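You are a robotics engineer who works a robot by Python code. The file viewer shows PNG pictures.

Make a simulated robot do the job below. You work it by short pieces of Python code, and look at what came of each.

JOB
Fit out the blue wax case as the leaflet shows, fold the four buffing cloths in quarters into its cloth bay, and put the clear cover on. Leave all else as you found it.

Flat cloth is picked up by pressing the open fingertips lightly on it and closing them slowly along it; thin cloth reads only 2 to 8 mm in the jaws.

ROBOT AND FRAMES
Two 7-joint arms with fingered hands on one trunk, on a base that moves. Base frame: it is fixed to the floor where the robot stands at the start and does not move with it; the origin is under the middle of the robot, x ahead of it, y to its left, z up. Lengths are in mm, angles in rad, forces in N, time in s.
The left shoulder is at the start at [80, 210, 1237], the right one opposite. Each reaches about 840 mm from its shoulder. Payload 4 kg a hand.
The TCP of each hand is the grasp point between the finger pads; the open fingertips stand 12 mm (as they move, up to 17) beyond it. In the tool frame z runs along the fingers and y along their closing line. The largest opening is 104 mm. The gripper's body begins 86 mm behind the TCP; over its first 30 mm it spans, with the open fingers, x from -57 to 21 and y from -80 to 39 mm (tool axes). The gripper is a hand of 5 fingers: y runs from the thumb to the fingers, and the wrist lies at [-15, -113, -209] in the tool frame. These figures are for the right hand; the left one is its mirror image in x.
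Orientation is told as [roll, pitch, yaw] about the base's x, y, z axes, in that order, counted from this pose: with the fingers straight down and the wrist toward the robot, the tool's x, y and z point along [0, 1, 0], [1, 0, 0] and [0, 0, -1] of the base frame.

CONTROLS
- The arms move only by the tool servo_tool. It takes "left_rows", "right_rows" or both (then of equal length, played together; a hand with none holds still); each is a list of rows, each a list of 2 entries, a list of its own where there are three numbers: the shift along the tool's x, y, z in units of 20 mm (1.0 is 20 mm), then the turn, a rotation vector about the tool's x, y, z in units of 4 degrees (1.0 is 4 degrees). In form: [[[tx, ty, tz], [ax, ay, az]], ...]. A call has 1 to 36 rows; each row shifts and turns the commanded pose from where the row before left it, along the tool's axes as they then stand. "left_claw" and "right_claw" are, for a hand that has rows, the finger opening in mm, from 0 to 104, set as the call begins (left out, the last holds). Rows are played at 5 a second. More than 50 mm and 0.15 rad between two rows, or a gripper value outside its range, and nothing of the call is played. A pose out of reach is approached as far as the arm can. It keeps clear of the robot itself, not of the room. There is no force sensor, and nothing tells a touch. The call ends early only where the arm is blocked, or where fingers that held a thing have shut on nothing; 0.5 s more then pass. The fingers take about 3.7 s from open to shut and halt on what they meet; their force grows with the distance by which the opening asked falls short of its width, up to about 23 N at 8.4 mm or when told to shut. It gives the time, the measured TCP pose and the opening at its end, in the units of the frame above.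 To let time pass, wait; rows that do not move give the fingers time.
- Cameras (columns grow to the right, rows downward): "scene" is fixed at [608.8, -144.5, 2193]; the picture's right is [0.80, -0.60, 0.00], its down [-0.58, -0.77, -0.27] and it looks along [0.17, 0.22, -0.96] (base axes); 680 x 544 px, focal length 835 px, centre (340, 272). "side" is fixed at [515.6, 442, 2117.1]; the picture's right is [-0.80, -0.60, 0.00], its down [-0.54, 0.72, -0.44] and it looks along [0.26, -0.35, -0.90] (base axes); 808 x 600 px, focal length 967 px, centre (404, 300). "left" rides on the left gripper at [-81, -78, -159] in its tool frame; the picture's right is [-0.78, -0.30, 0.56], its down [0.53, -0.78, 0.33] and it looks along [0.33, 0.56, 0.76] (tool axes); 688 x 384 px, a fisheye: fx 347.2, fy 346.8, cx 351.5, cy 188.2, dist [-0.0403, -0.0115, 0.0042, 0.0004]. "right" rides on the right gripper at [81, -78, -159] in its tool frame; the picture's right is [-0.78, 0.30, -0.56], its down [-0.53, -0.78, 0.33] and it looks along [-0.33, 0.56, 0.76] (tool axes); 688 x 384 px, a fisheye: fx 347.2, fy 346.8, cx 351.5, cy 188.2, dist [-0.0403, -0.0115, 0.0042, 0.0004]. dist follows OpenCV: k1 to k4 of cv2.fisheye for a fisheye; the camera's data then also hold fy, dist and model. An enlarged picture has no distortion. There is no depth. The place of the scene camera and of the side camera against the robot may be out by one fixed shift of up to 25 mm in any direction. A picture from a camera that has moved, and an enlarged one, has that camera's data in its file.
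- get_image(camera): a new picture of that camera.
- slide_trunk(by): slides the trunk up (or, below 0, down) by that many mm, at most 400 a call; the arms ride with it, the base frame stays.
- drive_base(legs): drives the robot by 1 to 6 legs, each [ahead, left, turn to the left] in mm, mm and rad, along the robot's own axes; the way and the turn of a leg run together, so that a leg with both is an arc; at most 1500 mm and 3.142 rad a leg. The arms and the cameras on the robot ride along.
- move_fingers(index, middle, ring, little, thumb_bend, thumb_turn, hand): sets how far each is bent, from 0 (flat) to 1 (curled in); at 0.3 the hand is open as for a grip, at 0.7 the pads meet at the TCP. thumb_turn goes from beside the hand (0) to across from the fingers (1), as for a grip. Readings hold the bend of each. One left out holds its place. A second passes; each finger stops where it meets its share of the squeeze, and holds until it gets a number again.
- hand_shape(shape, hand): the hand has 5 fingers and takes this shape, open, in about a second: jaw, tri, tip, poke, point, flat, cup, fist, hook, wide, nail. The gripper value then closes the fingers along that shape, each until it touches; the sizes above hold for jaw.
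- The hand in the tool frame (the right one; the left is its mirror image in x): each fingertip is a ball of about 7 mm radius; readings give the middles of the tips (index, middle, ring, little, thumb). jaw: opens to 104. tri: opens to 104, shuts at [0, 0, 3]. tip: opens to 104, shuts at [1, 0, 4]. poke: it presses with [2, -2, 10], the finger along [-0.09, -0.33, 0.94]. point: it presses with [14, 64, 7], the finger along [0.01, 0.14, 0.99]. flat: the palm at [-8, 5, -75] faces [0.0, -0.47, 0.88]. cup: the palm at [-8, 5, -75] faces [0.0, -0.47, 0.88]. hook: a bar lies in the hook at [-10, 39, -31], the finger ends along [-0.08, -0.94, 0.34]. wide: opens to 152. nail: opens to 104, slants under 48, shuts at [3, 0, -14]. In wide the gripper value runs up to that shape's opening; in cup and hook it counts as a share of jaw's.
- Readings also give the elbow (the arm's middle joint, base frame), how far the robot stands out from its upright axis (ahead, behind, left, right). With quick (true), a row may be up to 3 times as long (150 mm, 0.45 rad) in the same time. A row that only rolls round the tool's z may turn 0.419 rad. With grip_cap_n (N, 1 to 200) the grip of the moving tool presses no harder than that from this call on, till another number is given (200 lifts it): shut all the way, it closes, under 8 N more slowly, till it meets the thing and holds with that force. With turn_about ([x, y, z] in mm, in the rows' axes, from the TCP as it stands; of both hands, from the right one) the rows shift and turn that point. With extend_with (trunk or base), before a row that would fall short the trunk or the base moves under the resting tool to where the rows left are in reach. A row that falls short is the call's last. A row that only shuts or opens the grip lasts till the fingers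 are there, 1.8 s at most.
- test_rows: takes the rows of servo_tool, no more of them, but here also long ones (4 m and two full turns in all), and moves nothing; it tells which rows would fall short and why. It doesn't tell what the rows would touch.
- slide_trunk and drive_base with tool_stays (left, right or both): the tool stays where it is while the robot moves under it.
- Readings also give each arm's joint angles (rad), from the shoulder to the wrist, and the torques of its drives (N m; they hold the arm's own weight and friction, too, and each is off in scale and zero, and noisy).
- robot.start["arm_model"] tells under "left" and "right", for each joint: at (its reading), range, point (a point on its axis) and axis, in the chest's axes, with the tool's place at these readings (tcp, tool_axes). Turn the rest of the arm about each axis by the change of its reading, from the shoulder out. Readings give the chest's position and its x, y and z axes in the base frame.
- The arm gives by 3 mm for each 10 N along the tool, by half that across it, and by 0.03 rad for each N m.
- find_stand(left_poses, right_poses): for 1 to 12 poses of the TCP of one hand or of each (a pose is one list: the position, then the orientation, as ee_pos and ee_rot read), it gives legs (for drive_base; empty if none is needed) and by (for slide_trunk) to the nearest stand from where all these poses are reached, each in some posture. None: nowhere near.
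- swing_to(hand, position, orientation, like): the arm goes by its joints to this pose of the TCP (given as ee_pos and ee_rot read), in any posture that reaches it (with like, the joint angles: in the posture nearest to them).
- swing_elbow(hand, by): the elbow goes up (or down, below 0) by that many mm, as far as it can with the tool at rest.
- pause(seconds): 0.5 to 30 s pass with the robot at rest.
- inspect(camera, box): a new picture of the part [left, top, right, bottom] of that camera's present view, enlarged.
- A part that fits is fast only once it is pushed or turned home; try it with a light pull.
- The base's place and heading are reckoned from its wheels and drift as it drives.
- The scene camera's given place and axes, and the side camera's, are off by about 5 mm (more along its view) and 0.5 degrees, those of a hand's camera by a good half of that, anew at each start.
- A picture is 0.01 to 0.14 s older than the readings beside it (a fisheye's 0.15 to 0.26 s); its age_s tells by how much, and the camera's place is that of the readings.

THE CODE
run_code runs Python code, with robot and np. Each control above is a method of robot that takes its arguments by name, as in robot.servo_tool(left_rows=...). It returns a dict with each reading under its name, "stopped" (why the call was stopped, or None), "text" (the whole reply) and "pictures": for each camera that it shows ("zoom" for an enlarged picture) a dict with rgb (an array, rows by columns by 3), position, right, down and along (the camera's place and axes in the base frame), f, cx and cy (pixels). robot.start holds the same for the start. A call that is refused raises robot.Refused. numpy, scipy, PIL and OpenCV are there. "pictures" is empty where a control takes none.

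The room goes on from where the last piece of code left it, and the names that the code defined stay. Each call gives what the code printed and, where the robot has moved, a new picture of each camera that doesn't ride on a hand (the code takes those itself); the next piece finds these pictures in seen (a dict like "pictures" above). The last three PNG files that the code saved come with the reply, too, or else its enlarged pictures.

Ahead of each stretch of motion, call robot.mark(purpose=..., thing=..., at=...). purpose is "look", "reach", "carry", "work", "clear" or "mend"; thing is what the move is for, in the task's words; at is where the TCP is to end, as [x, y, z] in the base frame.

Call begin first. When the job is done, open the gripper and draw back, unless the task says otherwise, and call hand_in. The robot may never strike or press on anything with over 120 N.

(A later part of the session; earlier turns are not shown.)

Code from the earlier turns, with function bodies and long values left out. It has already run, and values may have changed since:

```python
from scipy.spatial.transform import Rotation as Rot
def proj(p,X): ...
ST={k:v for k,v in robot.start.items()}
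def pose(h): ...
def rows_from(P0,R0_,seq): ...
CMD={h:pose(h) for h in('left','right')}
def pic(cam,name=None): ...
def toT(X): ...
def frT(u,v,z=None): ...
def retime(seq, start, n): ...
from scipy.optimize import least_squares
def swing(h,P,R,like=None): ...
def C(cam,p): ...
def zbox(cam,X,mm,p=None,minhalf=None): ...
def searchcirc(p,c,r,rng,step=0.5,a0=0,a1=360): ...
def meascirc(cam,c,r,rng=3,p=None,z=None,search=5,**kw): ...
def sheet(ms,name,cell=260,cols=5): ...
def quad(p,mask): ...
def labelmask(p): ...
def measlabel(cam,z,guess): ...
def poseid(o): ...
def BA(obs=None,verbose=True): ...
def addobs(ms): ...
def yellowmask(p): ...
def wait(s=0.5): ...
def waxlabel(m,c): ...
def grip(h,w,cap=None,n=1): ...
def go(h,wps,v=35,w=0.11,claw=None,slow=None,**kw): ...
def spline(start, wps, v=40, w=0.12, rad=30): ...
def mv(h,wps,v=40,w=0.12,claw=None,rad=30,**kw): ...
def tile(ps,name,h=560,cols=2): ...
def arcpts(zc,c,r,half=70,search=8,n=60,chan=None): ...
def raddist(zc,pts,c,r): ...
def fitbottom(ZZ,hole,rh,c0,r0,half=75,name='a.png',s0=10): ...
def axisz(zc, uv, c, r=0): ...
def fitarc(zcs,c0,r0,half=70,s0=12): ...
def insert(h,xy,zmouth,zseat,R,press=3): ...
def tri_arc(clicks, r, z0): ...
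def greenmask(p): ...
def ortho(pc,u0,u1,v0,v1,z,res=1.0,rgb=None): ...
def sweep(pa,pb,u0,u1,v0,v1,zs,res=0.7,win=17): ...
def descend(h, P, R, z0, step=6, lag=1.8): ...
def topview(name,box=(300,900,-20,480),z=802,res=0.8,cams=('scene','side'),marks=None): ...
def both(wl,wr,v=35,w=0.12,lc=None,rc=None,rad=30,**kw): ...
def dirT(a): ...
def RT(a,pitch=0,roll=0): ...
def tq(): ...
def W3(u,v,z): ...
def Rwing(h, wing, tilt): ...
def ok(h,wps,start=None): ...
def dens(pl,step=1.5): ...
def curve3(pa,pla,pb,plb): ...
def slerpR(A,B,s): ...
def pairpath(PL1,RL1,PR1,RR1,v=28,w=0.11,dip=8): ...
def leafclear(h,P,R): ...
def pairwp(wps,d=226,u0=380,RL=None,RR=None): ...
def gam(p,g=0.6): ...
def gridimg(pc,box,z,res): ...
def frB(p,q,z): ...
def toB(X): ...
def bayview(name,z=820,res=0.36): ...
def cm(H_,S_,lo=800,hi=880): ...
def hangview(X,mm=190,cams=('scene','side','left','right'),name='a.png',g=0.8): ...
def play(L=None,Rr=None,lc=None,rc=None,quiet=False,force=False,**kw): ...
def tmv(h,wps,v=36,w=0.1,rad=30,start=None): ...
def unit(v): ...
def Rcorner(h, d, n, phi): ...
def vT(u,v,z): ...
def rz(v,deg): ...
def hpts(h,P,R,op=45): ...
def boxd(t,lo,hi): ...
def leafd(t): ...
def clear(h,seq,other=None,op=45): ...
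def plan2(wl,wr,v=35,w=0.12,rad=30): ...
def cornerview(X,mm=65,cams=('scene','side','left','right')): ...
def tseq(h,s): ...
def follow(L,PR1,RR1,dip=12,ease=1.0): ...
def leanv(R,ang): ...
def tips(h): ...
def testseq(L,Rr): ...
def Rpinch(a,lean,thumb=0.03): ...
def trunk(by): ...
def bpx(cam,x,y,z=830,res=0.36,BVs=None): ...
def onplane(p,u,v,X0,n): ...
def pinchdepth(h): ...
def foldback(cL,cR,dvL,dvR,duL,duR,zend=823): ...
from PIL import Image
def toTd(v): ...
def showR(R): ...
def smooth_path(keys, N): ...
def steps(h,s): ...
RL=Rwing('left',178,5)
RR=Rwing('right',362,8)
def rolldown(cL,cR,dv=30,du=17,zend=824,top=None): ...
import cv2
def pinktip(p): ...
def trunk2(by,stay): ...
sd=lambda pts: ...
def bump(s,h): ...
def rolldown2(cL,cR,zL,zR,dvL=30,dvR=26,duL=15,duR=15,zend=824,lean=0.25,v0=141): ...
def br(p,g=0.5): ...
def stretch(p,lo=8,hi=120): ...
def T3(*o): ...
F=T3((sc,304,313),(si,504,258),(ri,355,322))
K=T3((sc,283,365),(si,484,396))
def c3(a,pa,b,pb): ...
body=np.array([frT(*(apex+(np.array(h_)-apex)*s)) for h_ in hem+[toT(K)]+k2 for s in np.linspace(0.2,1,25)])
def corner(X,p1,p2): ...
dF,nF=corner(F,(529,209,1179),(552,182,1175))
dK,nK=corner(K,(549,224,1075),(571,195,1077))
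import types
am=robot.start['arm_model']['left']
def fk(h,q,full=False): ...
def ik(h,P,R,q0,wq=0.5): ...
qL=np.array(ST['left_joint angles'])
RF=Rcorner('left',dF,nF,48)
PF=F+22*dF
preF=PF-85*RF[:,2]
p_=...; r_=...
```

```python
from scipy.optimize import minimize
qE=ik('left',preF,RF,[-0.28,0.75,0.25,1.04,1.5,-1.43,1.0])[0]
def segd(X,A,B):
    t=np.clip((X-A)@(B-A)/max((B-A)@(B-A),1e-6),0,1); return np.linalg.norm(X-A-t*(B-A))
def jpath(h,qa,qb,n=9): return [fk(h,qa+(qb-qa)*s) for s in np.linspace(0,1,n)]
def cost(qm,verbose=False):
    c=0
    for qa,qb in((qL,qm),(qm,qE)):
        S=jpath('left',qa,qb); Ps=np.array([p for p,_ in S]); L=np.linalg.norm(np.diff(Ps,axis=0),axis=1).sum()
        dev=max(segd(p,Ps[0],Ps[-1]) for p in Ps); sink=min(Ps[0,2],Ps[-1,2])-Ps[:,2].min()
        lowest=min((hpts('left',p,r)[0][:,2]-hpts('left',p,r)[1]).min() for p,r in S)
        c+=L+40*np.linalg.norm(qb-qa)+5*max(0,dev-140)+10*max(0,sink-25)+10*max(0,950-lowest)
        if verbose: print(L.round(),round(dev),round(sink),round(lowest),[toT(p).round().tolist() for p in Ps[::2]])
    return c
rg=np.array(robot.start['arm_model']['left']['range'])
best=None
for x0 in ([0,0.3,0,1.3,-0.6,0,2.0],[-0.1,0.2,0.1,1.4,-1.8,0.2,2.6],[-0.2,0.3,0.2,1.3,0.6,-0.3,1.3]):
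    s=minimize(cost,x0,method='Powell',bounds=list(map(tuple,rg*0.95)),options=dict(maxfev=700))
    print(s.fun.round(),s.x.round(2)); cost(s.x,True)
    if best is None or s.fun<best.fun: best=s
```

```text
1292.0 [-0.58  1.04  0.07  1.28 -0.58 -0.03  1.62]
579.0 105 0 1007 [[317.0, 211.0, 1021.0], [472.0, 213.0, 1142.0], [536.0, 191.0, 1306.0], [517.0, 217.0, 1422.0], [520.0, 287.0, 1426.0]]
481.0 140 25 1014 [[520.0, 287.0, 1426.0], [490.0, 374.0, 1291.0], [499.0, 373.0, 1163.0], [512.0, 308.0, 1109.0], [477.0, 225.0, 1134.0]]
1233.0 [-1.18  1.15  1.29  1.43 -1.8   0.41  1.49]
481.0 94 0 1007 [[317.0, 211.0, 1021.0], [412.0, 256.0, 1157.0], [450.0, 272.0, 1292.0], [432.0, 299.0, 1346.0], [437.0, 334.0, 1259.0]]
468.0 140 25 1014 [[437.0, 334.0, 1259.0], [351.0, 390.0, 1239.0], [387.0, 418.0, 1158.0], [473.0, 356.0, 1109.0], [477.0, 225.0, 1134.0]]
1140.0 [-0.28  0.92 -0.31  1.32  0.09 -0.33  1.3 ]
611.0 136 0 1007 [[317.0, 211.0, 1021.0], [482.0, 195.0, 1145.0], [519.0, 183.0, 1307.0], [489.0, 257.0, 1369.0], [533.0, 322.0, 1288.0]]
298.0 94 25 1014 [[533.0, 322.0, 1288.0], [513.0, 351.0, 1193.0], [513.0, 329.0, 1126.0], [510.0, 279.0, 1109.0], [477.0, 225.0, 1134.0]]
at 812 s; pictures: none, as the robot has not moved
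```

```python
A0=fk('left',qL)[0]; B0=fk('left',qE)[0]
def resid(x,nk):
    Q=[qL]+list(x.reshape(nk,7))+[qE]; out=[]; prev=A0
    for qa,qb in zip(Q[:-1],Q[1:]):
        S=jpath('left',qa,qb,7); zl=min(S[0][0][2],S[-1][0][2])
        for p,r in S[1:]:
            H,rr=hpts('left',p,r)
            out+=list((p-prev)*1.0); prev=p
            out.append(0.3*segd(p,A0,B0)); out.append(5*max(0,zl-20-p[2])); out.append(5*max(0,955-(H[:,2]-rr).min())); out.append(3*max(0,toT(p)[0]-485))
        out+=list(12*(qb-qa))
    return np.array(out)
def show(x,nk):
    Q=[qL]+list(x.reshape(nk,7))+[qE]
    for qa,qb in zip(Q[:-1],Q[1:]):
        S=jpath('left',qa,qb,13); Ps=np.array([p for p,_ in S])
        print(qb.round(2),'len',np.linalg.norm(np.diff(Ps,axis=0),axis=1).sum().round(),'dev',round(max(segd(p,Ps[0],Ps[-1]) for p in Ps)),'sink',round(min(Ps[0,2],Ps[-1,2])-Ps[:,2].min()),[toT(p).round().tolist() for p in Ps[::3]],clear('left',S,[CMD['right']]),'elbow',toT(fk('left',qb,True)[2][3]).round())
sols={}
for nk,x0 in ((1,[0.1,0.1,0,1.3,0.3,-0.1,0.3]),(1,[0.1,0.1,0,1.3,-1.5,0.1,2.3]),(2,[0.1,0.1,0,1.3,-2.4,0.1,2.8,0,0.1,0,1.3,1.0,-0.1,-0.3])):
    s=least_squares(resid,x0,args=(nk,),bounds=(np.tile(rg[:,0]*.97,nk),np.tile(rg[:,1]*.97,nk)),max_nfev=40)
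    print(nk,round(s.cost)); show(s.x,nk); sols[len(sols)]=(nk,s.x)
```

```text
1 28834
[ 0.84  0.7  -1.53  1.79 -0.27 -0.05  0.51] len 380.0 dev 125 sink 0 [[317.0, 211.0, 1021.0], [424.0, 187.0, 1065.0], [480.0, 150.0, 1128.0], [466.0, 170.0, 1155.0], [417.0, 216.0, 1064.0]] {'parts': 103} elbow [  30. -146.  992.]
[-0.28  0.75  0.25  1.04  1.5  -1.43  1.  ] len 347.0 dev 134 sink 22 [[417.0, 216.0, 1064.0], [363.0, 314.0, 1065.0], [374.0, 336.0, 1044.0], [440.0, 295.0, 1060.0], [477.0, 225.0, 1134.0]] {'parts': 106} elbow [241. -71. 990.]
1 28834
[ 0.84  0.7  -1.53  1.79 -0.27 -0.05  0.51] len 380.0 dev 125 sink 0 [[317.0, 211.0, 1021.0], [424.0, 187.0, 1065.0], [480.0, 150.0, 1128.0], [466.0, 170.0, 1155.0], [417.0, 216.0, 1064.0]] {'parts': 103} elbow [  30. -146.  992.]
[-0.28  0.75  0.25  1.04  1.5  -1.43  1.  ] len 347.0 dev 134 sink 22 [[417.0, 216.0, 1064.0], [363.0, 314.0, 1065.0], [374.0, 336.0, 1044.0], [440.0, 295.0, 1060.0], [477.0, 225.0, 1134.0]] {'parts': 106} elbow [241. -71. 990.]
2 4691
[ 0.98  0.49 -1.49  1.85 -1.92  0.11  1.71] len 121.0 dev 34 sink 0 [[317.0, 211.0, 1021.0], [344.0, 233.0, 1023.0], [375.0, 234.0, 1030.0], [391.0, 225.0, 1047.0], [377.0, 218.0, 1068.0]] {'case': 118, 'parts': 85} elbow [  61. -198.  957.]
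[ 0.33  0.29 -0.85  1.59  1.94 -0.21  1.13] len 88.0 dev 8 sink 0 [[377.0, 218.0, 1068.0], [403.0, 219.0, 1091.0], [417.0, 227.0, 1097.0], [436.0, 226.0, 1096.0], [440.0, 224.0, 1107.0]] {'case': 97, 'parts': 55} elbow [ 149. -191.  932.]
[-0.28  0.75  0.25  1.04  1.5  -1.43  1.  ] len 75.0 dev 28 sink 0 [[440.0, 224.0, 1107.0], [446.0, 242.0, 1113.0], [453.0, 252.0, 1119.0], [462.0, 248.0, 1125.0], [477.0, 225.0, 1134.0]] {'case': 97, 'parts': 55} elbow [241. -71. 990.]
at 812 s; pictures: none, as the robot has not moved
```

```python
robot.mark(purpose='reach',thing='corner of the grey buffing cloth',at=[float(x) for x in PF])
for q in sols[2][1].reshape(2,7):
    p_,r_=fk('left',q); swing('left',p_,r_,like=q)
swing('left',preF,RF,like=qE)
wait(0.5)
Z=cornerview(F+10*dF,70)
```

```text
t 816.2 stopped: None
  left [ 954.9  119.  1067.8] [1.159, -0.773, -0.257] grip 43.9
[0.639, 1.543, -2.224, 1.859, -1.11, -0.976, 1.834] [515.0, -8.0, 1227.0]
t 820.2 stopped: None
  left [1016.9  106.5 1108.3] [-2.728, 0.63, 0.895] grip 43.9
[0.148, 1.655, -2.529, 1.614, -0.859, -1.311, -0.698] [662.0, 16.0, 1262.9]
Traceback (most recent call last):
  File "code319", line 4, in <module>
    swing('left',preF,RF,like=qE)
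    ~~~~~^^^^^^^^^^^^^^^^^^^^^^^^
  File "code36", line 5, in swing
    r=upd(robot.swing_to(**a)); CMD[h]=(np.array(P,float),R); brief(r,(h,)); print(r[h+'_joint angles'],r[h+'_elbow']); return r
          ~~~~~~~~~~~~~~^^^^^
Refused: it found no way there; nothing moved
at 820 s; pictures: scene, side
```

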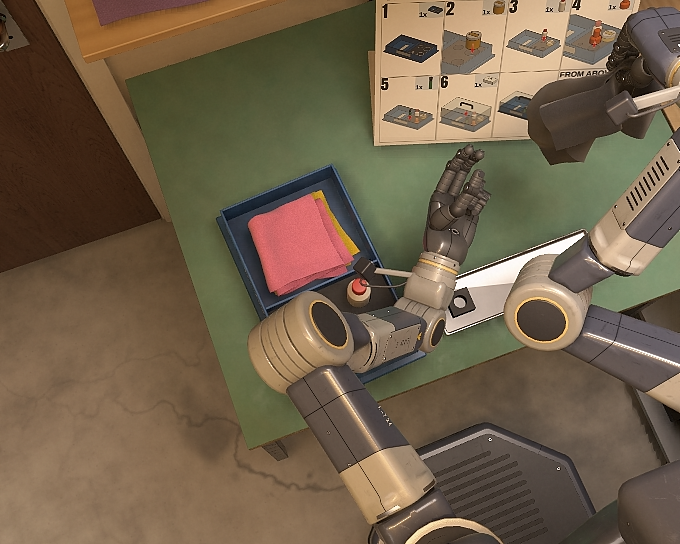

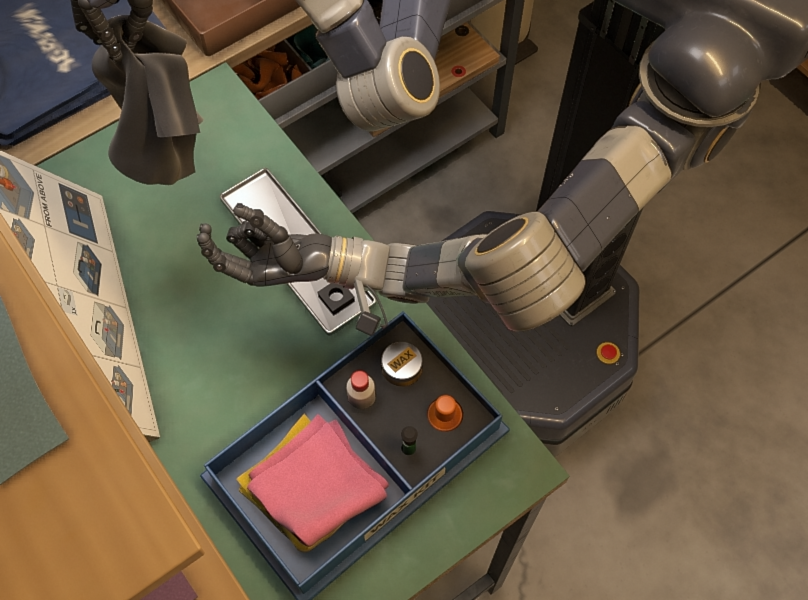

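```python
print(showR(pose('left')[1]),showR(RF), np.linalg.norm(Rot.from_matrix(pose('left')[1].T@RF).as_rotvec()))
s=spline(CMD['left'],[(preF,RF),(PF,RF)],30,0.12,20)
t=robot.test_rows(left_rows=rows_from(*CMD['left'],s))['text']; print(len(s),t[:700])
q=np.array(ST['left_joint angles'])
for P,R in s:
    q,e=ik('left',P,R,q,wq=3)
    print(q.round(2),round(e,1),toT(fk('left',q,True)[2][3]).round())
print(clear('left',s,[CMD['right']]))
```

```text
[[0.76, -0.56, -0.32], [0.3, 0.75, -0.59], [0.58, 0.35, 0.74]] [[0.15, -0.72, -0.68], [0.62, 0.6, -0.5], [0.77, -0.35, 0.53]] 0.8020434345152964
11 every row is in reach
left fingertips at the last pose, as now bent (base frame): [[1133.0, 66.0, 1172.0], [1131.0, 53.0, 1161.0], [1065.0, 60.0, 1136.0], [1059.0, 55.0, 1126.0], [1086.0, 37.0, 1196.0]]
[ 0.15  1.67 -2.56  1.58 -0.93 -1.28 -0.64] 0.0 [ 126.   36. 1268.]
[ 0.17  1.68 -2.57  1.53 -1.06 -1.23 -0.57] 0.0 [ 120.   34. 1271.]
[ 0.19  1.69 -2.57  1.46 -1.22 -1.19 -0.49] 0.0 [ 115.   32. 1274.]
[ 0.19  1.7  -2.57  1.39 -1.37 -1.16 -0.39] 0.0 [ 113.   31. 1276.]
[ 0.19  1.7  -2.57  1.31 -1.51 -1.15 -0.3 ] 0.0 [ 114.   31. 1278.]
[ 0.18  1.71 -2.57  1.22 -1.65 -1.17 -0.19] 0.0 [ 118.   32. 1279.]
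[ 0.15  1.7  -2.57  1.11 -1.79 -1.2  -0.08] 0.0 [ 124.   34. 1278.]
[ 0.12  1.73 -2.57  1.08 -1.83 -1.2  -0.04] 0.0 [ 135.   35. 1286.]
[ 0.09  1.77 -2.54  1.14 -1.8  -1.15 -0.07] 0.0 [ 142.   33. 1298.]
[ 0.07  1.81 -2.51  1.18 -1.76 -1.09 -0.09] 0.0 [ 149.   31. 1309.]
[ 0.06  1.83 -2.49  1.2  -1.75 -1.07 -0.09] 0.0 [ 153.   30. 1313.]
{'case': 99, 'parts': 57, 'hand': 84}
at 820 s; pictures: scene, side
```

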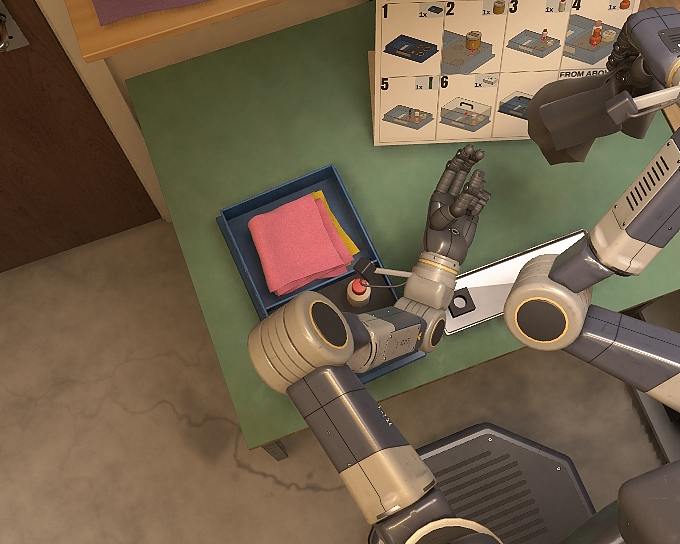

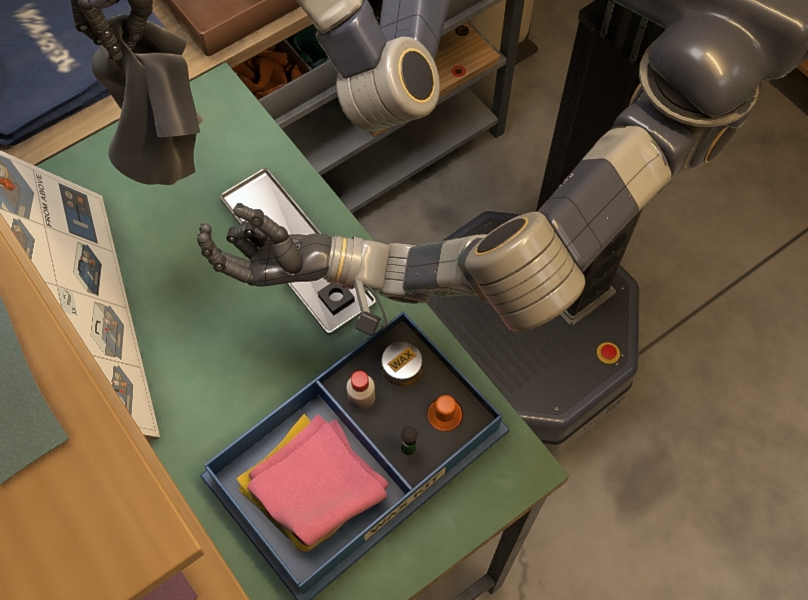

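```python
keys=[(0,PF,RF),(0.5,frT(470,200,1200),RT(68,-0.55)),(1,frT(410,225,1188),RT(55,-0.05))]
sw=smooth_path(keys,18)
q2=q.copy()
for P,R in sw[1::2]:
    q2,e=ik('left',P,R,q2,wq=3); print(q2.round(2),round(e,1))
print(tseq('left',[(preF,RF),(PF,RF)]+sw+[(frT(405,175,1208),Rwing('left',25,-35)),(frT(366,156,1098),RL),(frT(366,306,936),RL)]))
robot.mark(purpose='reach',thing='corner of the grey buffing cloth',at=[float(x) for x in PF])
mv('left',[(preF,RF)],v=30,w=0.12,claw=34)
wait(0.5)
Z=cornerview(F+10*dF,70); tips('left')
```

```text
[ 0.08  2.05 -2.57  1.29 -1.84 -0.92 -0.24] 0.0
[ 0.31  2.16 -2.15  1.45 -2.51 -0.41 -0.13] 0.1
[ 0.42  2.16 -1.76  1.64 -1.58  0.41 -1.63] 0.3
[ 0.34  2.16 -1.66  1.76 -2.16  0.84 -1.51] 0.0
[ 0.29  2.16 -1.67  1.8  -2.28  1.   -1.67] 0.0
[ 0.35  2.16 -1.62  1.75 -2.1   0.95 -1.92] 0.0
[ 0.4   2.1  -1.54  1.62 -1.8   0.95 -2.26] 0.0
[ 0.39  2.02 -1.47  1.47 -1.58  1.04 -2.53] 0.0
[ 0.36  1.98 -1.45  1.35 -1.47  1.13 -2.7 ] 0.0
row 6, 7, 8, 9, 10, 11, 12, 13, 14, 15, 16, 17, 18, 19, 20, 21, 22, 23 (row 6: the arm would meet the robot's body; short 
t 822.3 stopped: None
  left [1052.9   97.4 1133.6] [-2.238, 0.529, 0.482] grip 33.5
left [ 476.69  224.73 1133.9 ] cmd z 1133.9 grip 33.5 [[493.5, 244.4, 1129.1], [496.3, 230.7, 1118.9], [463.7, 208.9, 1148.3]]
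at 823 s; pictures: scene, side, a.png, b.png
```

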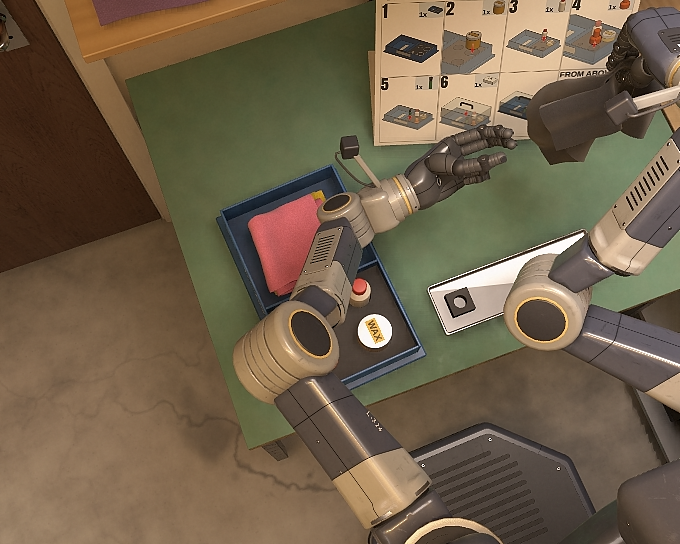

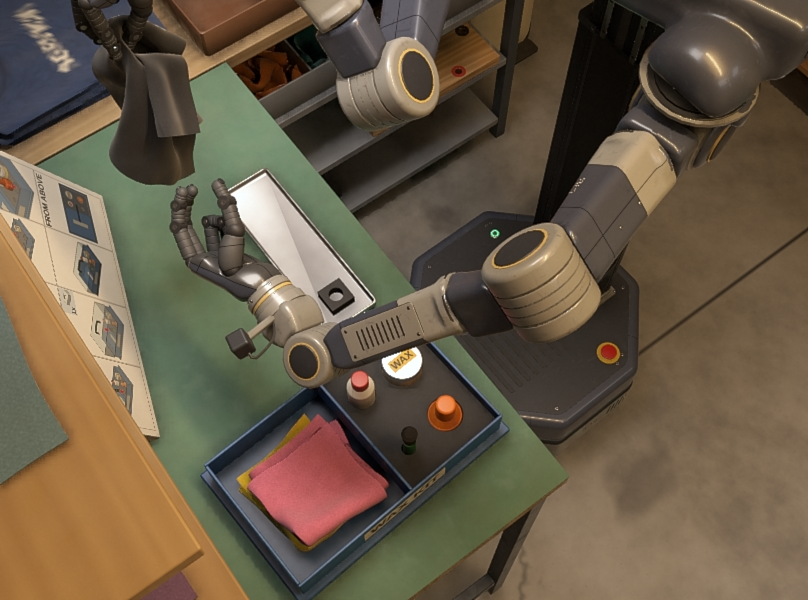

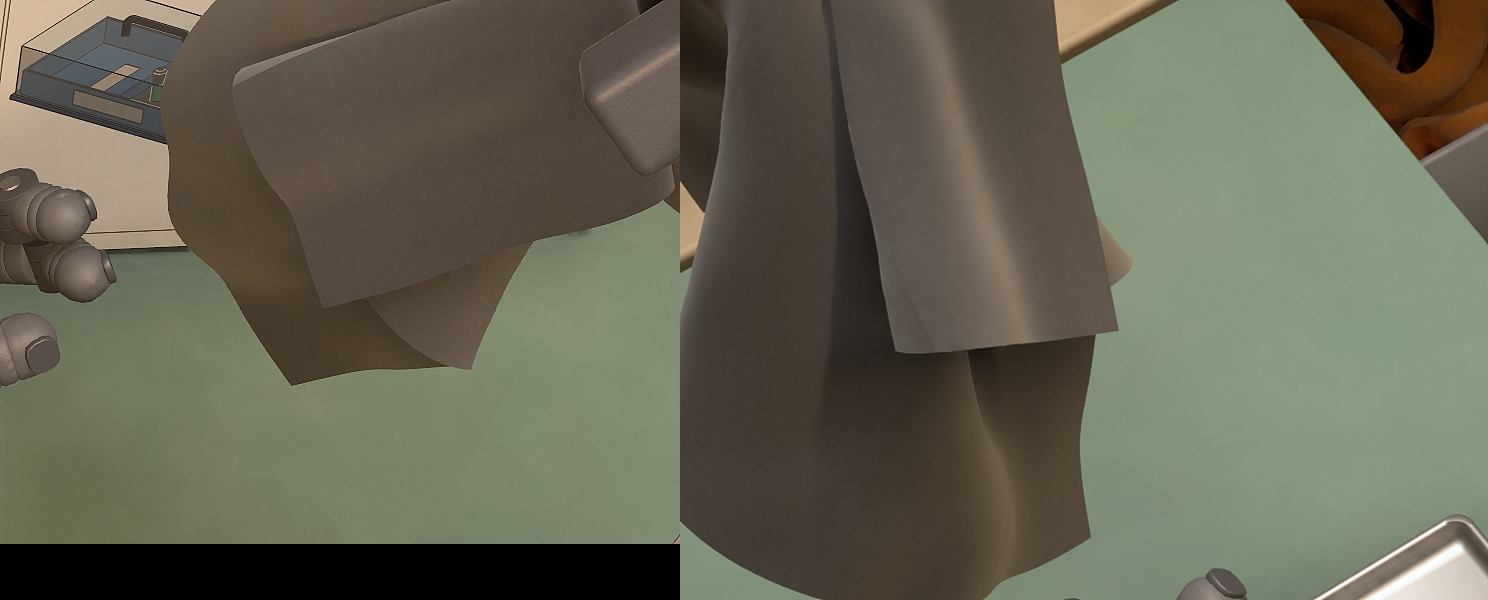

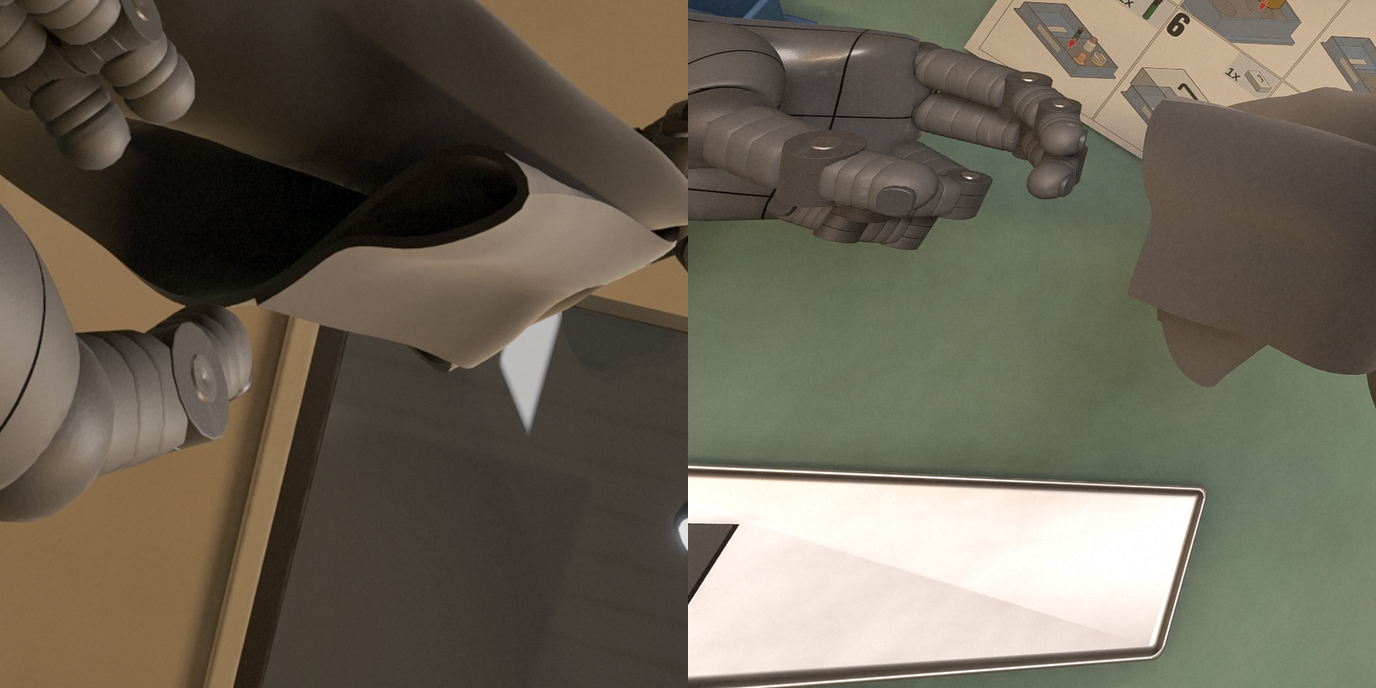

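```python
pl=pic('left'); z1=zbox('left',F+10*dF,75); zl=C('left',z1)
im=stretch(z1,5,90).copy()
for X,c in((F,(255,0,0)),(PF,(0,255,0)),(K,(0,0,255)),(frT(570,168,1135),(255,255,0))):
    u_,v_=proj(zl,X); cv2.circle(im,(int(u_),int(v_)),4,c,1); print(round(u_),round(v_))
Image.fromarray(im).save('a.png'); Image.fromarray(stretch(pl,5,140)).save('b.png')
q=np.array(ST['left_joint angles']); print(q)
for j3 in np.linspace(q[2],0.3,10):
    def res(x):
        p,r=fk('left',x); return np.r_[p-preF,300*Rot.from_matrix(r.T@RF).as_rotvec(),100*(x[2]-j3)]
    q=least_squares(res,q).x; print(q.round(2),toT(fk('left',q,True)[2][3]).round())
```

```text
274 302
352 281
-61 133
177 295
[ 0.21  1.66 -2.42  1.07 -2.01 -1.15 -0.01]
[ 0.2   1.65 -2.42  1.05 -2.02 -1.15  0.01] [ 107.   33. 1260.]
[ 0.31  1.52 -2.11  1.05 -2.37 -1.01  0.12] [  72.   23. 1216.]
[ 0.38  1.35 -1.81  1.05 -2.79 -0.91  0.3 ] [  54.    8. 1161.]
[ 0.4   1.18 -1.51  1.05 -3.23 -0.89  0.53] [  56.  -10. 1105.]
[ 0.36  1.02 -1.21  1.05 -3.64 -0.94  0.72] [  76.  -28. 1058.]
[ 0.27  0.89 -0.91  1.05 -3.96 -1.03  0.86] [ 107.  -43. 1023.]
[ 0.15  0.81 -0.61  1.05 -4.22 -1.13  0.94] [ 141.  -54. 1002.]
[ 0.    0.76 -0.3   1.05 -4.44 -1.24  0.99] [177. -62. 990.]
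[-0.15  0.74 -0.    1.05 -4.63 -1.34  1.01] [212. -68. 986.]
[-0.31  0.76  0.3   1.05 -4.82 -1.45  1.01] [248. -71. 990.]
at 823 s; pictures: a.png, b.png
```

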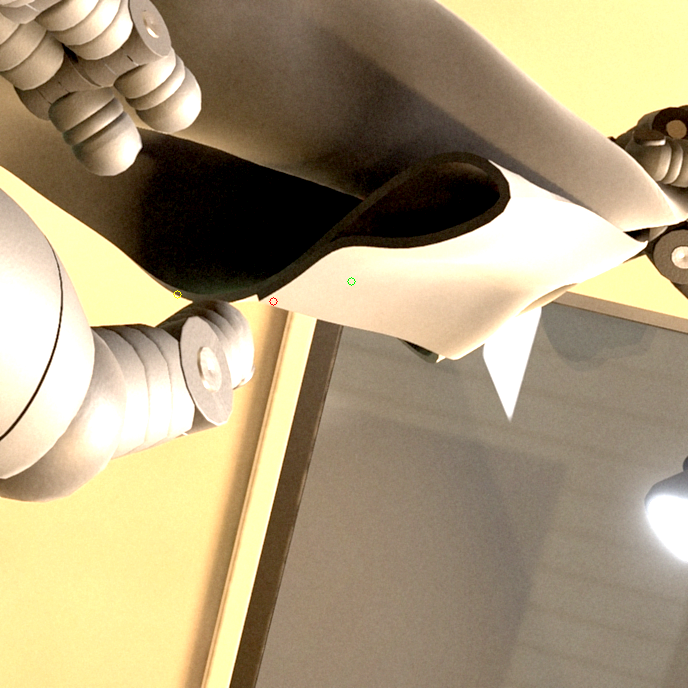

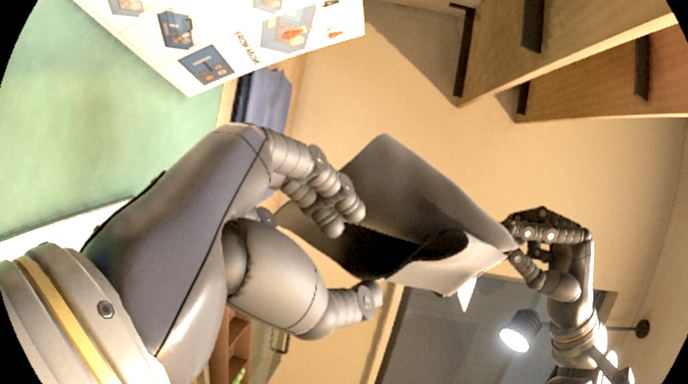

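```python
def Rz(a): return Rot.from_rotvec([0,0,np.radians(a)]).as_matrix()
PR0,RR0=CMD['right']
def Kpose(a,shift,phi=57):
    Kp=PR0+W3(*shift)+Rz(a)@(K-PR0); d=Rz(a)@dK; n=Rz(a)@nK; R=Rcorner('left',d,n,phi); return Kp+22*d,R
def tfull(h,s):
    t=robot.test_rows(**{h+'_rows':rows_from(*CMD[h],s[:36])})['text'].split('\n')[0]; return t[:230]
for a,shift in((0,(0,0,0)),(30,(0,5,50)),(45,(0,10,60))):
    P,R=Kpose(a,shift); pre=P-60*R[:,2]
    print(a,toT(P).round(),'right',tmv('right',[(PR0+W3(*shift),Rz(a)@RR0)]),'left',tmv('left',[(pre,R),(P,R)]),clear('left',[(pre,R),(P,R)]))
    for via in ((90,-0.9),(110,-0.9),(125,-0.9)):
        sw=smooth_path([(0,P,R),(0.5,frT(500,190,1170),RT(*via)),(1,frT(410,225,1188),RT(70,-0.05))],20)
        s=[(pre,R),(P,R)]+sw+[(frT(410,225,1188),RT(25,-0.05)),(frT(366,156,1098),RL),(frT(366,306,936),RL)]
        q2=np.array(ST['left_joint angles']); 
        for P_,R_ in spline(CMD['left'],[(pre,R),(P,R)],30,0.12,20)+sw: q2,e=ik('left',P_,R_,q2,wq=3)
        print('   ',via,q2.round(2),tfull('left',s))
```

```text
0 [ 561.  209. 1080.] right ok left left hand would fall short: row 4 (row 4: joint 4 at its end (1 is at the shoulder); short by 7.0 mm and 0.035 rad; another posture of the arm reaches the last pose; with extend_with the robot looks f {'table': 66, 'tray': 110, 'case': 11, 'parts': 33}
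    (90, -0.9) [ 0.31  2.04 -1.5   1.38 -1.6   1.21 -2.34] left hand would fall short: row 1, 9, 10, 11, 12, 13, 14, 15, 16, 17, 18, 23, 24 (row 1: joint 4 at its end (1 is at the shoulder); short by 15.0 mm and 0.052 rad; another posture of the arm reaches the last pose; with extend_with
    (110, -0.9) [ 0.31  2.02 -1.47  1.38 -1.63  1.23 -2.35] left hand would fall short: row 1, 8, 9, 10, 11, 12, 13, 14, 15, 16, 17, 18, 23, 24 (row 1: joint 4 at its end (1 is at the shoulder); short by 15.0 mm and 0.052 rad; another posture of the arm reaches the last pose; with extend_w
    (125, -0.9) [ 0.31  2.01 -1.47  1.38 -1.63  1.24 -2.35] left hand would fall short: row 1, 8, 9, 10, 11, 12, 13, 14, 15, 16, 17, 18, 19, 23, 24 (row 1: joint 4 at its end (1 is at the shoulder); short by 15.0 mm and 0.052 rad; another posture of the arm reaches the last pose; with exte
30 [ 576.  192. 1130.] right ok left ok {'table': 116, 'tray': 96, 'case': 60, 'parts': 27}
    (90, -0.9) [ 0.31  2.04 -1.5   1.38 -1.6   1.2  -2.34] left hand would fall short: row 7, 8, 9, 10, 11, 12, 13, 14, 15, 16, 17, 18, 19, 20, 21, 22, 23, 24, 25 (row 7: the arm would meet the other arm; short by 4.0 mm and 0.157 rad; another posture of the arm reaches the last pose; wit
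    (110, -0.9) [ 0.31  2.05 -1.51  1.38 -1.59  1.2  -2.34] left hand would fall short: row 6, 7, 8, 9, 10, 11, 12, 13, 14, 15, 16, 17, 18, 19, 20, 21, 22, 23, 24, 25 (row 6: the arm would meet the other arm; short by 3.0 mm and 0.105 rad; another posture of the arm reaches the last pose; 
    (125, -0.9) [ 0.31  2.04 -1.49  1.38 -1.61  1.21 -2.34] left hand would fall short: row 6, 7, 8, 9, 10, 11, 12, 13, 14, 15, 16, 17, 18, 19, 20, 21, 22, 23, 24, 25 (row 6: the arm would meet the other arm; short by 6.0 mm and 0.244 rad; another posture of the arm reaches the last pose; 
45 [ 587.  190. 1140.] right right hand would fall short: row 8, 9 (row 8: the arm would meet the robot's body; short by 3.0 mm and 0.035 rad; another posture of the arm reaches the last pose; with extend_with the robot looks for left ok {'tray': 102, 'case': 80, 'parts': 55}
    (90, -0.9) [ 0.31  2.05 -1.51  1.38 -1.59  1.2  -2.34] left hand would fall short: row 6, 7, 8, 9, 10, 11, 12, 13, 14, 15, 16, 17, 18, 19, 20, 21, 22, 23, 24, 25 (row 6: the arm would meet the other arm; short by 2.0 mm and 0.052 rad; another posture of the arm reaches the last pose; 
    (110, -0.9) [ 0.31  2.05 -1.51  1.38 -1.59  1.2  -2.34] left hand would fall short: row 6, 7, 8, 9, 10, 11, 12, 13, 14, 15, 16, 17, 18, 19, 20, 21, 22, 23, 24, 25 (row 6: the arm would meet the other arm; short by 8.0 mm and 0.279 rad; another posture of the arm reaches the last pose; 
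    (125, -0.9) [ 0.31  2.04 -1.5   1.38 -1.6   1.21 -2.34] left hand would fall short: row 5, 6, 7, 8, 9, 10, 11, 12, 13, 14, 15, 16, 17, 18, 19, 20, 21, 22, 23, 24, 25 (row 5: the arm would meet the other arm; short by 3.0 mm and 0.087 rad; another posture of the arm reaches the last pos
at 823 s; pictures: scene, side
```

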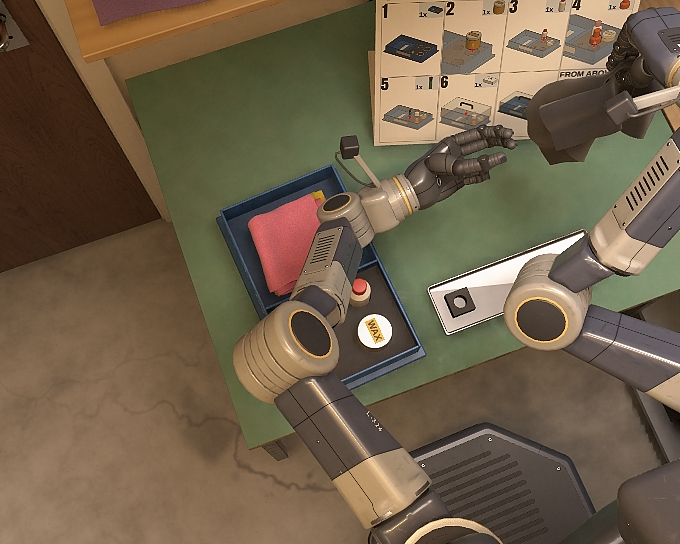

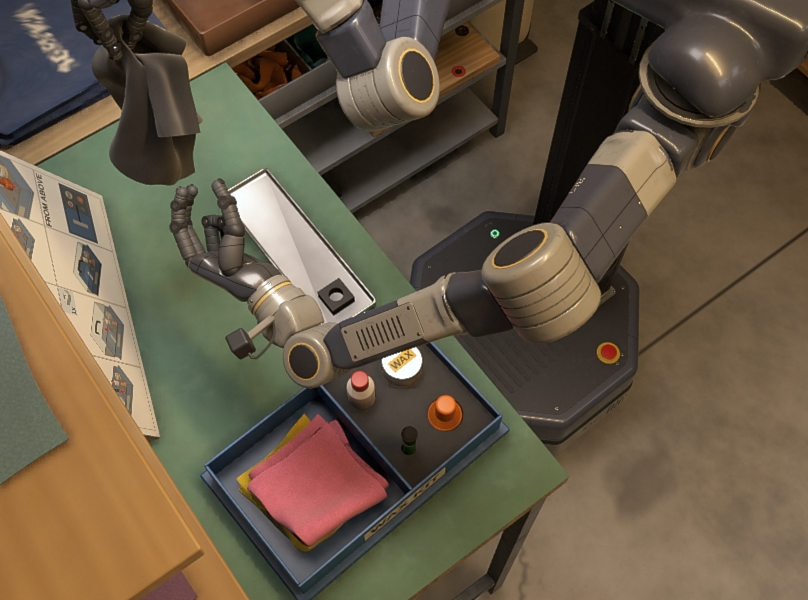

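```python
qL=np.array(ST['left_joint angles'])
for a,shift in((30,(15,5,50)),(35,(25,10,60)),(45,(30,10,65)),(45,(40,15,80))):
    P,R=Kpose(a,shift); pre=P-70*R[:,2]
    print(a,toT(P).round(),'right',tmv('right',[(PR0+W3(*shift),Rz(a)@RR0)])[:120])
    for q0 in ([-0.11,0.92,-1.54,0.87,0.96,0.86,2.03],[0.1,1.4,-2.2,1.2,1.3,1.2,2.5]):
        q,e=ik('left',pre,R,q0); S=jpath('left',qL,q,13); Ps=np.array([p for p,_ in S])
        print('  ',q.round(2),round(e,1),'dev',round(max(segd(p,Ps[0],Ps[-1]) for p in Ps)),'sink',round(min(Ps[0,2],Ps[-1,2])-Ps[:,2].min()),[toT(p).round().tolist() for p in Ps[::3]],clear('left',S))
```

```text
30 [ 591.  192. 1130.] right ok
   [ 0.25  1.03 -1.77  1.13  0.97  0.76  2.4 ] 0.0 dev 278 sink 241 [[476.0, 222.0, 1136.0], [416.0, 386.0, 1062.0], [419.0, 334.0, 872.0], [546.0, 185.0, 891.0], [538.0, 203.0, 1086.0]] {'table': 20, 'tray': 45, 'case': 15, 'parts': 2, 'leaf': 70}
   [ 0.13  1.29 -2.17  1.13  1.49  1.03  2.28] 0.0 dev 298 sink 261 [[476.0, 222.0, 1136.0], [403.0, 398.0, 1045.0], [400.0, 313.0, 846.0], [538.0, 151.0, 889.0], [538.0, 203.0, 1086.0]] {'table': 4, 'tray': 16, 'case': 20, 'parts': -20, 'leaf': 70}
35 [ 604.  194. 1140.] right ok
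   [ 0.24  0.96 -1.66  1.21  1.03  0.66  2.21] 0.0 dev 273 sink 243 [[476.0, 222.0, 1136.0], [424.0, 379.0, 1066.0], [439.0, 324.0, 878.0], [568.0, 176.0, 905.0], [551.0, 201.0, 1096.0]] {'table': 28, 'tray': 45, 'case': 20, 'parts': 17, 'leaf': 76}
   [ 0.12  1.28 -2.12  1.21  1.62  0.99  2.1 ] 0.0 dev 296 sink 264 [[476.0, 222.0, 1136.0], [408.0, 393.0, 1047.0], [418.0, 301.0, 850.0], [559.0, 137.0, 905.0], [551.0, 201.0, 1096.0]] {'table': 11, 'tray': 8, 'case': 21, 'parts': -11, 'leaf': 75}
45 [ 617.  190. 1145.] right right hand would fall short: row 8, 9 (row 8: the arm would meet the robot's body; short by 8.0 mm and 0.087 rad; anothe
   [ 0.2   0.73 -1.43  1.33  1.15  0.52  1.78] 0.0 dev 259 sink 243 [[476.0, 222.0, 1136.0], [442.0, 362.0, 1064.0], [482.0, 291.0, 876.0], [611.0, 140.0, 925.0], [563.0, 187.0, 1101.0]] {'table': 31, 'tray': 24, 'case': 33, 'parts': 24, 'leaf': 88}
   [ 0.08  1.26 -2.09  1.33  1.9   1.05  1.74] 0.0 dev 291 sink 266 [[476.0, 222.0, 1136.0], [418.0, 384.0, 1037.0], [451.0, 259.0, 840.0], [594.0, 91.0, 934.0], [563.0, 187.0, 1101.0]] {'table': 12, 'tray': 19, 'case': 17, 'parts': 0, 'leaf': 81}
45 [ 627.  195. 1160.] right right hand would fall short: row 8, 9 (row 8: the arm would meet the robot's body; short by 11.0 mm and 0.105 rad; anoth
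   [ 0.15  0.75 -1.37  1.32  1.19  0.48  1.73] 0.0 dev 252 sink 242 [[476.0, 222.0, 1136.0], [448.0, 361.0, 1074.0], [494.0, 295.0, 892.0], [623.0, 145.0, 942.0], [573.0, 192.0, 1116.0]] {'table': 47, 'tray': 42, 'case': 44, 'parts': 35, 'leaf': 90}
   [ 0.05  1.3  -2.07  1.32  1.95  1.04  1.73] 0.0 dev 286 sink 269 [[476.0, 222.0, 1136.0], [421.0, 386.0, 1044.0], [458.0, 265.0, 852.0], [603.0, 97.0, 947.0], [573.0, 192.0, 1116.0]] {'table': 24, 'tray': 31, 'case': 26, 'parts': 7, 'leaf': 82}
at 823 s; pictures: scene, side
```

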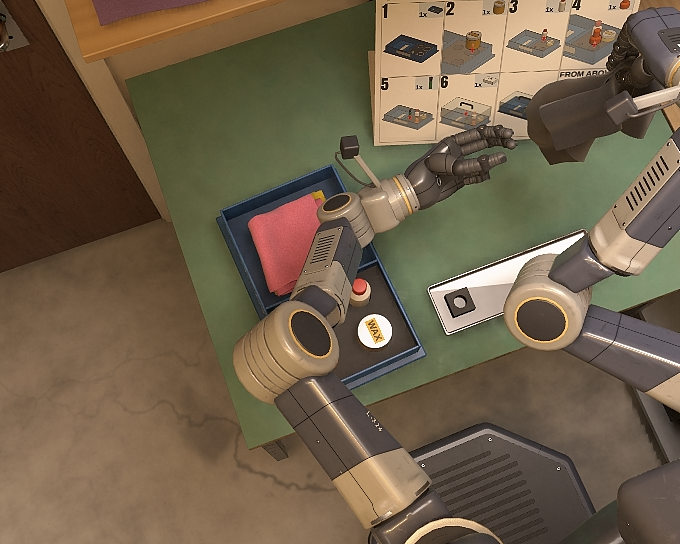

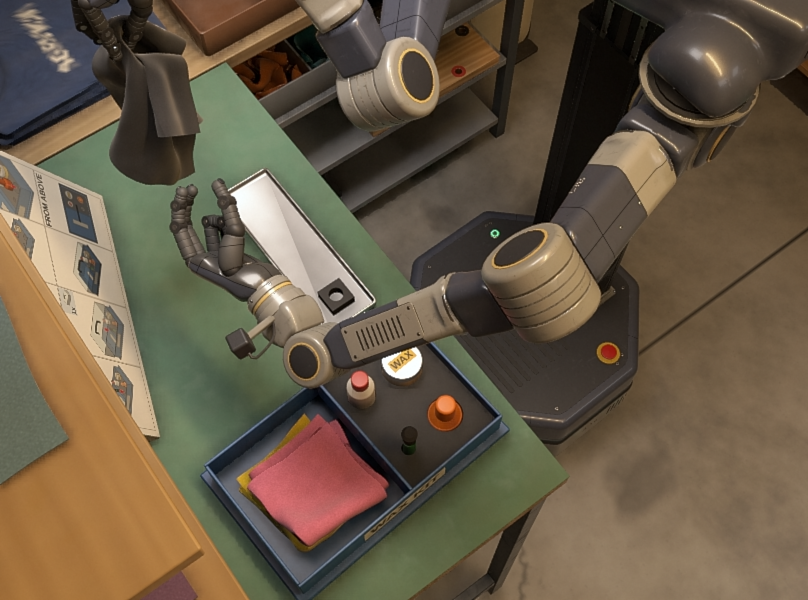

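```python
print(toT(ST['right_elbow']),ST['right_joint angles'])
PK,RK=Kpose(35,(25,10,60)); preK=PK-75*RK[:,2]
qG=ik('left',preK,RK,[0.24,0.96,-1.66,1.21,1.03,0.66,2.21])[0]
NK=9
def resid2(x):
    Q=[qL]+list(x.reshape(NK,7))+[qG]; out=[]; prev=None
    for i,q in enumerate(Q):
        p,r,J=fk('left',q,True); H,rr=hpts('left',p,r); cur=np.r_[p,0.7*H[17],0.5*J[3]]
        if prev is not None: out+=list(cur-prev); out+=list(45*(q-Q[i-1]))
        prev=cur
        if 0<i<=NK:
            out.append(4*max(0,965-(H[:,2]-rr).min())); out.append(3*max(0,toT(p)[0]-480-5*i)); out.append(3*max(0,toT(H[17])[0]-380))
    return np.array(out)
x0=np.concatenate([qL+(qG-qL)*s for s in np.linspace(0,1,NK+2)[1:-1]])
s_=least_squares(resid2,x0,bounds=(np.tile(rg[:,0]*.95,NK),np.tile(rg[:,1]*.95,NK)),max_nfev=25)
Q=[qL]+list(s_.x.reshape(NK,7))+[qG]
for q in Q:
    p,r,J=fk('left',q,True); print(q.round(2),toT(p).round(),'wrist',toT(hpts('left',p,r)[0][17]).round(),'elbow',toT(J[3]).round(),clear('left',[(p,r)]))
```

```text
[ 419.35   -9.48 1221.  ] [-0.613, 1.62, 0.679, 1.616, -1.061, -1.77, -0.524]
[ 0.21  1.66 -2.42  1.07 -2.01 -1.14 -0.  ] [ 476.  222. 1136.] wrist [ 247.  216. 1071.] elbow [ 106.   32. 1262.] {'parts': 113}
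[ 0.29  1.62 -2.27  1.22 -2.03 -0.92  0.27] [ 485.  231. 1129.] wrist [ 259.  185. 1068.] elbow [  80.   25. 1250.] {'parts': 109}
[ 0.36  1.57 -2.14  1.36 -1.99 -0.7   0.54] [ 490.  239. 1121.] wrist [ 274.  153. 1071.] elbow [  59.   17. 1231.] {'parts': 111}
[ 0.41  1.49 -2.    1.47 -1.87 -0.5   0.83] [ 495.  244. 1112.] wrist [ 292.  125. 1079.] elbow [  44.    9. 1204.] {'parts': 107}
[ 0.45  1.38 -1.84  1.56 -1.62 -0.32  1.13] [ 498.  247. 1101.] wrist [ 308.  104. 1093.] elbow [  36.   -0. 1170.] {'parts': 92}
[ 0.47  1.25 -1.68  1.6  -1.21 -0.2   1.42] [ 502.  244. 1091.] wrist [ 315.   98. 1108.] elbow [  36.  -12. 1129.] {}
[ 0.47  1.13 -1.54  1.57 -0.68 -0.12  1.69] [ 509.  236. 1085.] wrist [ 311.  106. 1109.] elbow [  41.  -26. 1092.] {}
[ 0.47  1.03 -1.48  1.51 -0.13 -0.03  1.9 ] [ 515.  227. 1084.] wrist [ 304.  117. 1091.] elbow [  48.  -39. 1066.] {}
[ 0.46  0.98 -1.5   1.43  0.38  0.12  2.06] [ 521.  219. 1088.] wrist [ 306.  123. 1058.] elbow [  56.  -45. 1052.] {'parts': 99}
[ 0.4   0.96 -1.58  1.35  0.77  0.34  2.16] [ 528.  212. 1093.] wrist [ 322.  119. 1019.] elbow [  68.  -40. 1048.] {'case': 102, 'parts': 63}
[ 0.25  0.96 -1.67  1.2   1.03  0.67  2.22] [ 547.  201. 1092.] wrist [361. 111. 975.] elbow [ 102.  -23. 1050.] {'table': 116, 'tray': 93, 'case': 67, 'parts': 41}
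at 823 s; pictures: none, as the robot has not moved
```

```python
from scipy.interpolate import CubicSpline
cs_=CubicSpline(np.arange(len(Q)),np.array(Q))
def roll_seq(n):
    D=[fk('left',cs_(t)) for t in np.linspace(0,len(Q)-1,400)]
    dP=CMD['left'][0]-D[0][0]; dR=CMD['left'][1]@D[0][1].T
    D=[(p+dP*(1-i/399),Rot.from_rotvec(Rot.from_matrix(dR).as_rotvec()*(1-i/399)).as_matrix()@r) for i,(p,r) in enumerate(D)]
    a=np.r_[0,np.cumsum([np.linalg.norm(Rot.from_matrix(D[i][1].T@D[i+1][1]).as_rotvec()) for i in range(399)])]
    return [D[min(399,np.searchsorted(a,t))] for t in np.linspace(0,a[-1],n+1)[1:]],a[-1]
S,tot=roll_seq(16); print(tot)
PR1,RR1=PR0+W3(25,10,60),Rz(35)@RR0
Rs=retime(spline(CMD['right'],[(PR1,RR1)],20,0.1,10),CMD['right'],16)
swL=smooth_path([(0,PK,RK),(0.5,frT(490,195,1170),RT(68,-0.55)),(1,frT(410,225,1188),RT(55,-0.05))],14)
swR=smooth_path([(0,PR1,RR1),(0.5,frT(640,200,1140),RT(95,-0.25)),(1,frT(560,170,965),RT(100,-0.2))],14)
L=S+[(PK,RK)]+swL+[(frT(410,225,1188),RT(25,-0.05)),(frT(366,156,1098),RL),(frT(366,306,936),RL)]
Rr=Rs+[(PR1,RR1)]+swR+[swR[-1],(frT(606,156,1098),RR),(frT(606,306,936),RR)]
print(robot.test_rows(left_rows=rows_from(*CMD['left'],L),right_rows=rows_from(*CMD['right'],Rr))['text'][:900])
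```

```text
6.224916275069197
left hand would fall short: row 22, 23 (row 22: the arm would meet the robot's body; short by 3.0 mm and 0.07 rad; another posture of the arm reaches the last pose; with extend_with the robot looks for a place from which the rows are in reach)
right hand would fall short: row 22, 23 (row 22: the arm would meet the other arm; short by 8.0 mm and 0.017 rad; another posture of the arm reaches the last pose; with extend_with the robot looks for a place from which the rows are in reach)
left fingertips at the last pose, as now bent (base frame): [[985.0, 227.0, 933.0], [969.0, 232.0, 931.0], [939.0, 210.0, 989.0], [927.0, 213.0, 994.0], [962.0, 183.0, 933.0]]
right fingertips at the last pose, as now bent (base frame): [[1189.0, 145.0, 933.0], [1209.0, 136.0, 930.0], [1230.0, 127.0, 997.0], [1242.0, 123.0, 1000.0], [1194.0, 129.0, 933.0]]
at 823 s; pictures: scene, side
```

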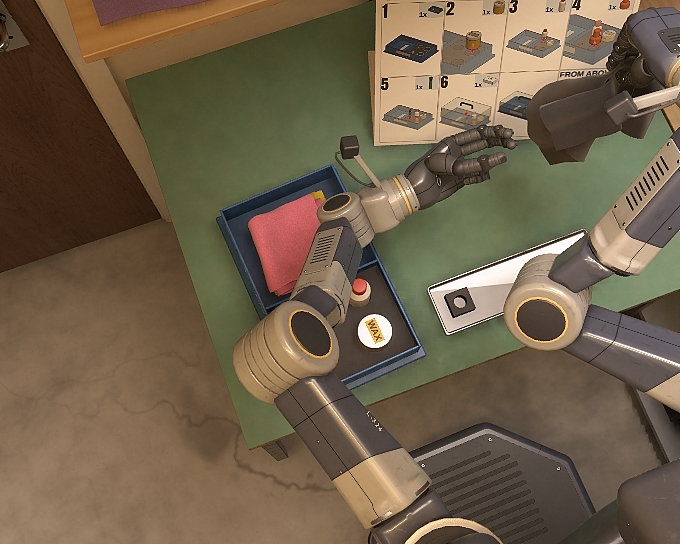

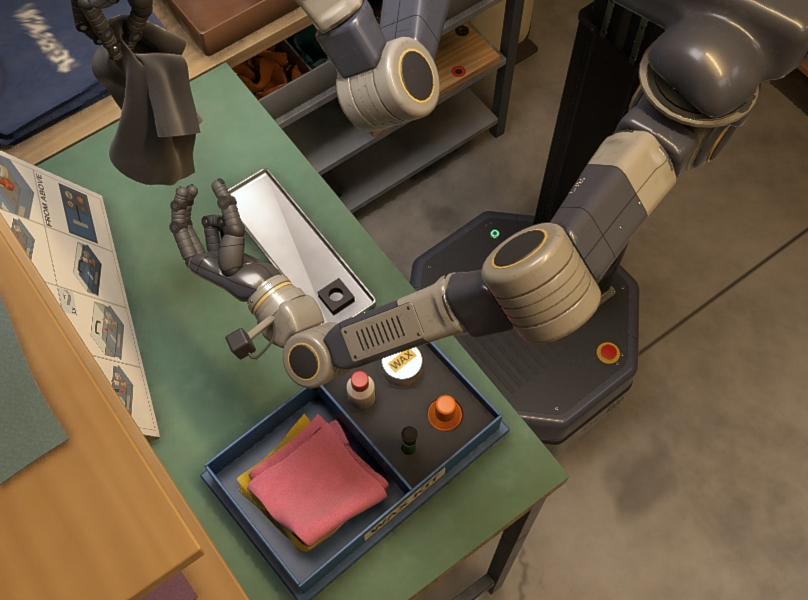

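```python
S,tot=roll_seq(30)
Rs=retime(spline(CMD['right'],[(PR1,RR1)],20,0.1,10),CMD['right'],12); Rs=Rs+[Rs[-1]]*18
print(steps('left',S),clear('left',S,Rs))
robot.mark(purpose='mend',thing='left wrist wound the wrong way; on to the low corner of the grey buffing cloth',at=[float(x) for x in preK])
r=play(S,Rs,quick=True)
print(ST['left_joint angles'],ST['right_joint angles'],toT(ST['right_elbow']))
wait(1.0)
Z=cornerview(PK-10*dK,70); tips('left')
```

```text
(np.float64(16.6), np.float64(0.225)) {'table': 116, 'tray': 93, 'case': 67, 'parts': 41}
t 829.8 stopped: None
  left [1114.3   54.3 1091.7] [-2.288, 0.237, 0.956] grip 33.5
  right [1207.1   64.1 1329.6] [0.003, -0.216, 1.716] grip 0.0
[0.192, 0.651, -1.178, 1.21, 0.18, 0.487, 2.681] [-0.328, 1.948, 0.918, 1.272, -0.822, -2.005, -0.993] [ 495.84   17.47 1320.  ]
Traceback (most recent call last):
  File "code327", line 8, in <module>
    Z=cornerview(PK-10*dK,70); tips('left')
  File "code132", line 9, in cornerview
    z_=zbox(cam,X,mm)
  File "code37", line 10, in zbox
    p=p or pic(cam); pc=C(cam,p); Hh,W=p['rgb'].shape[:2]
                        ~^^^^^^^
  File "code37", line 8, in C
    def C(cam,p): return corr(p,Q[cam])
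                                ~^^^^^
TypeError: list indices must be integers or slices, not str
at 831 s; pictures: scene, side
```

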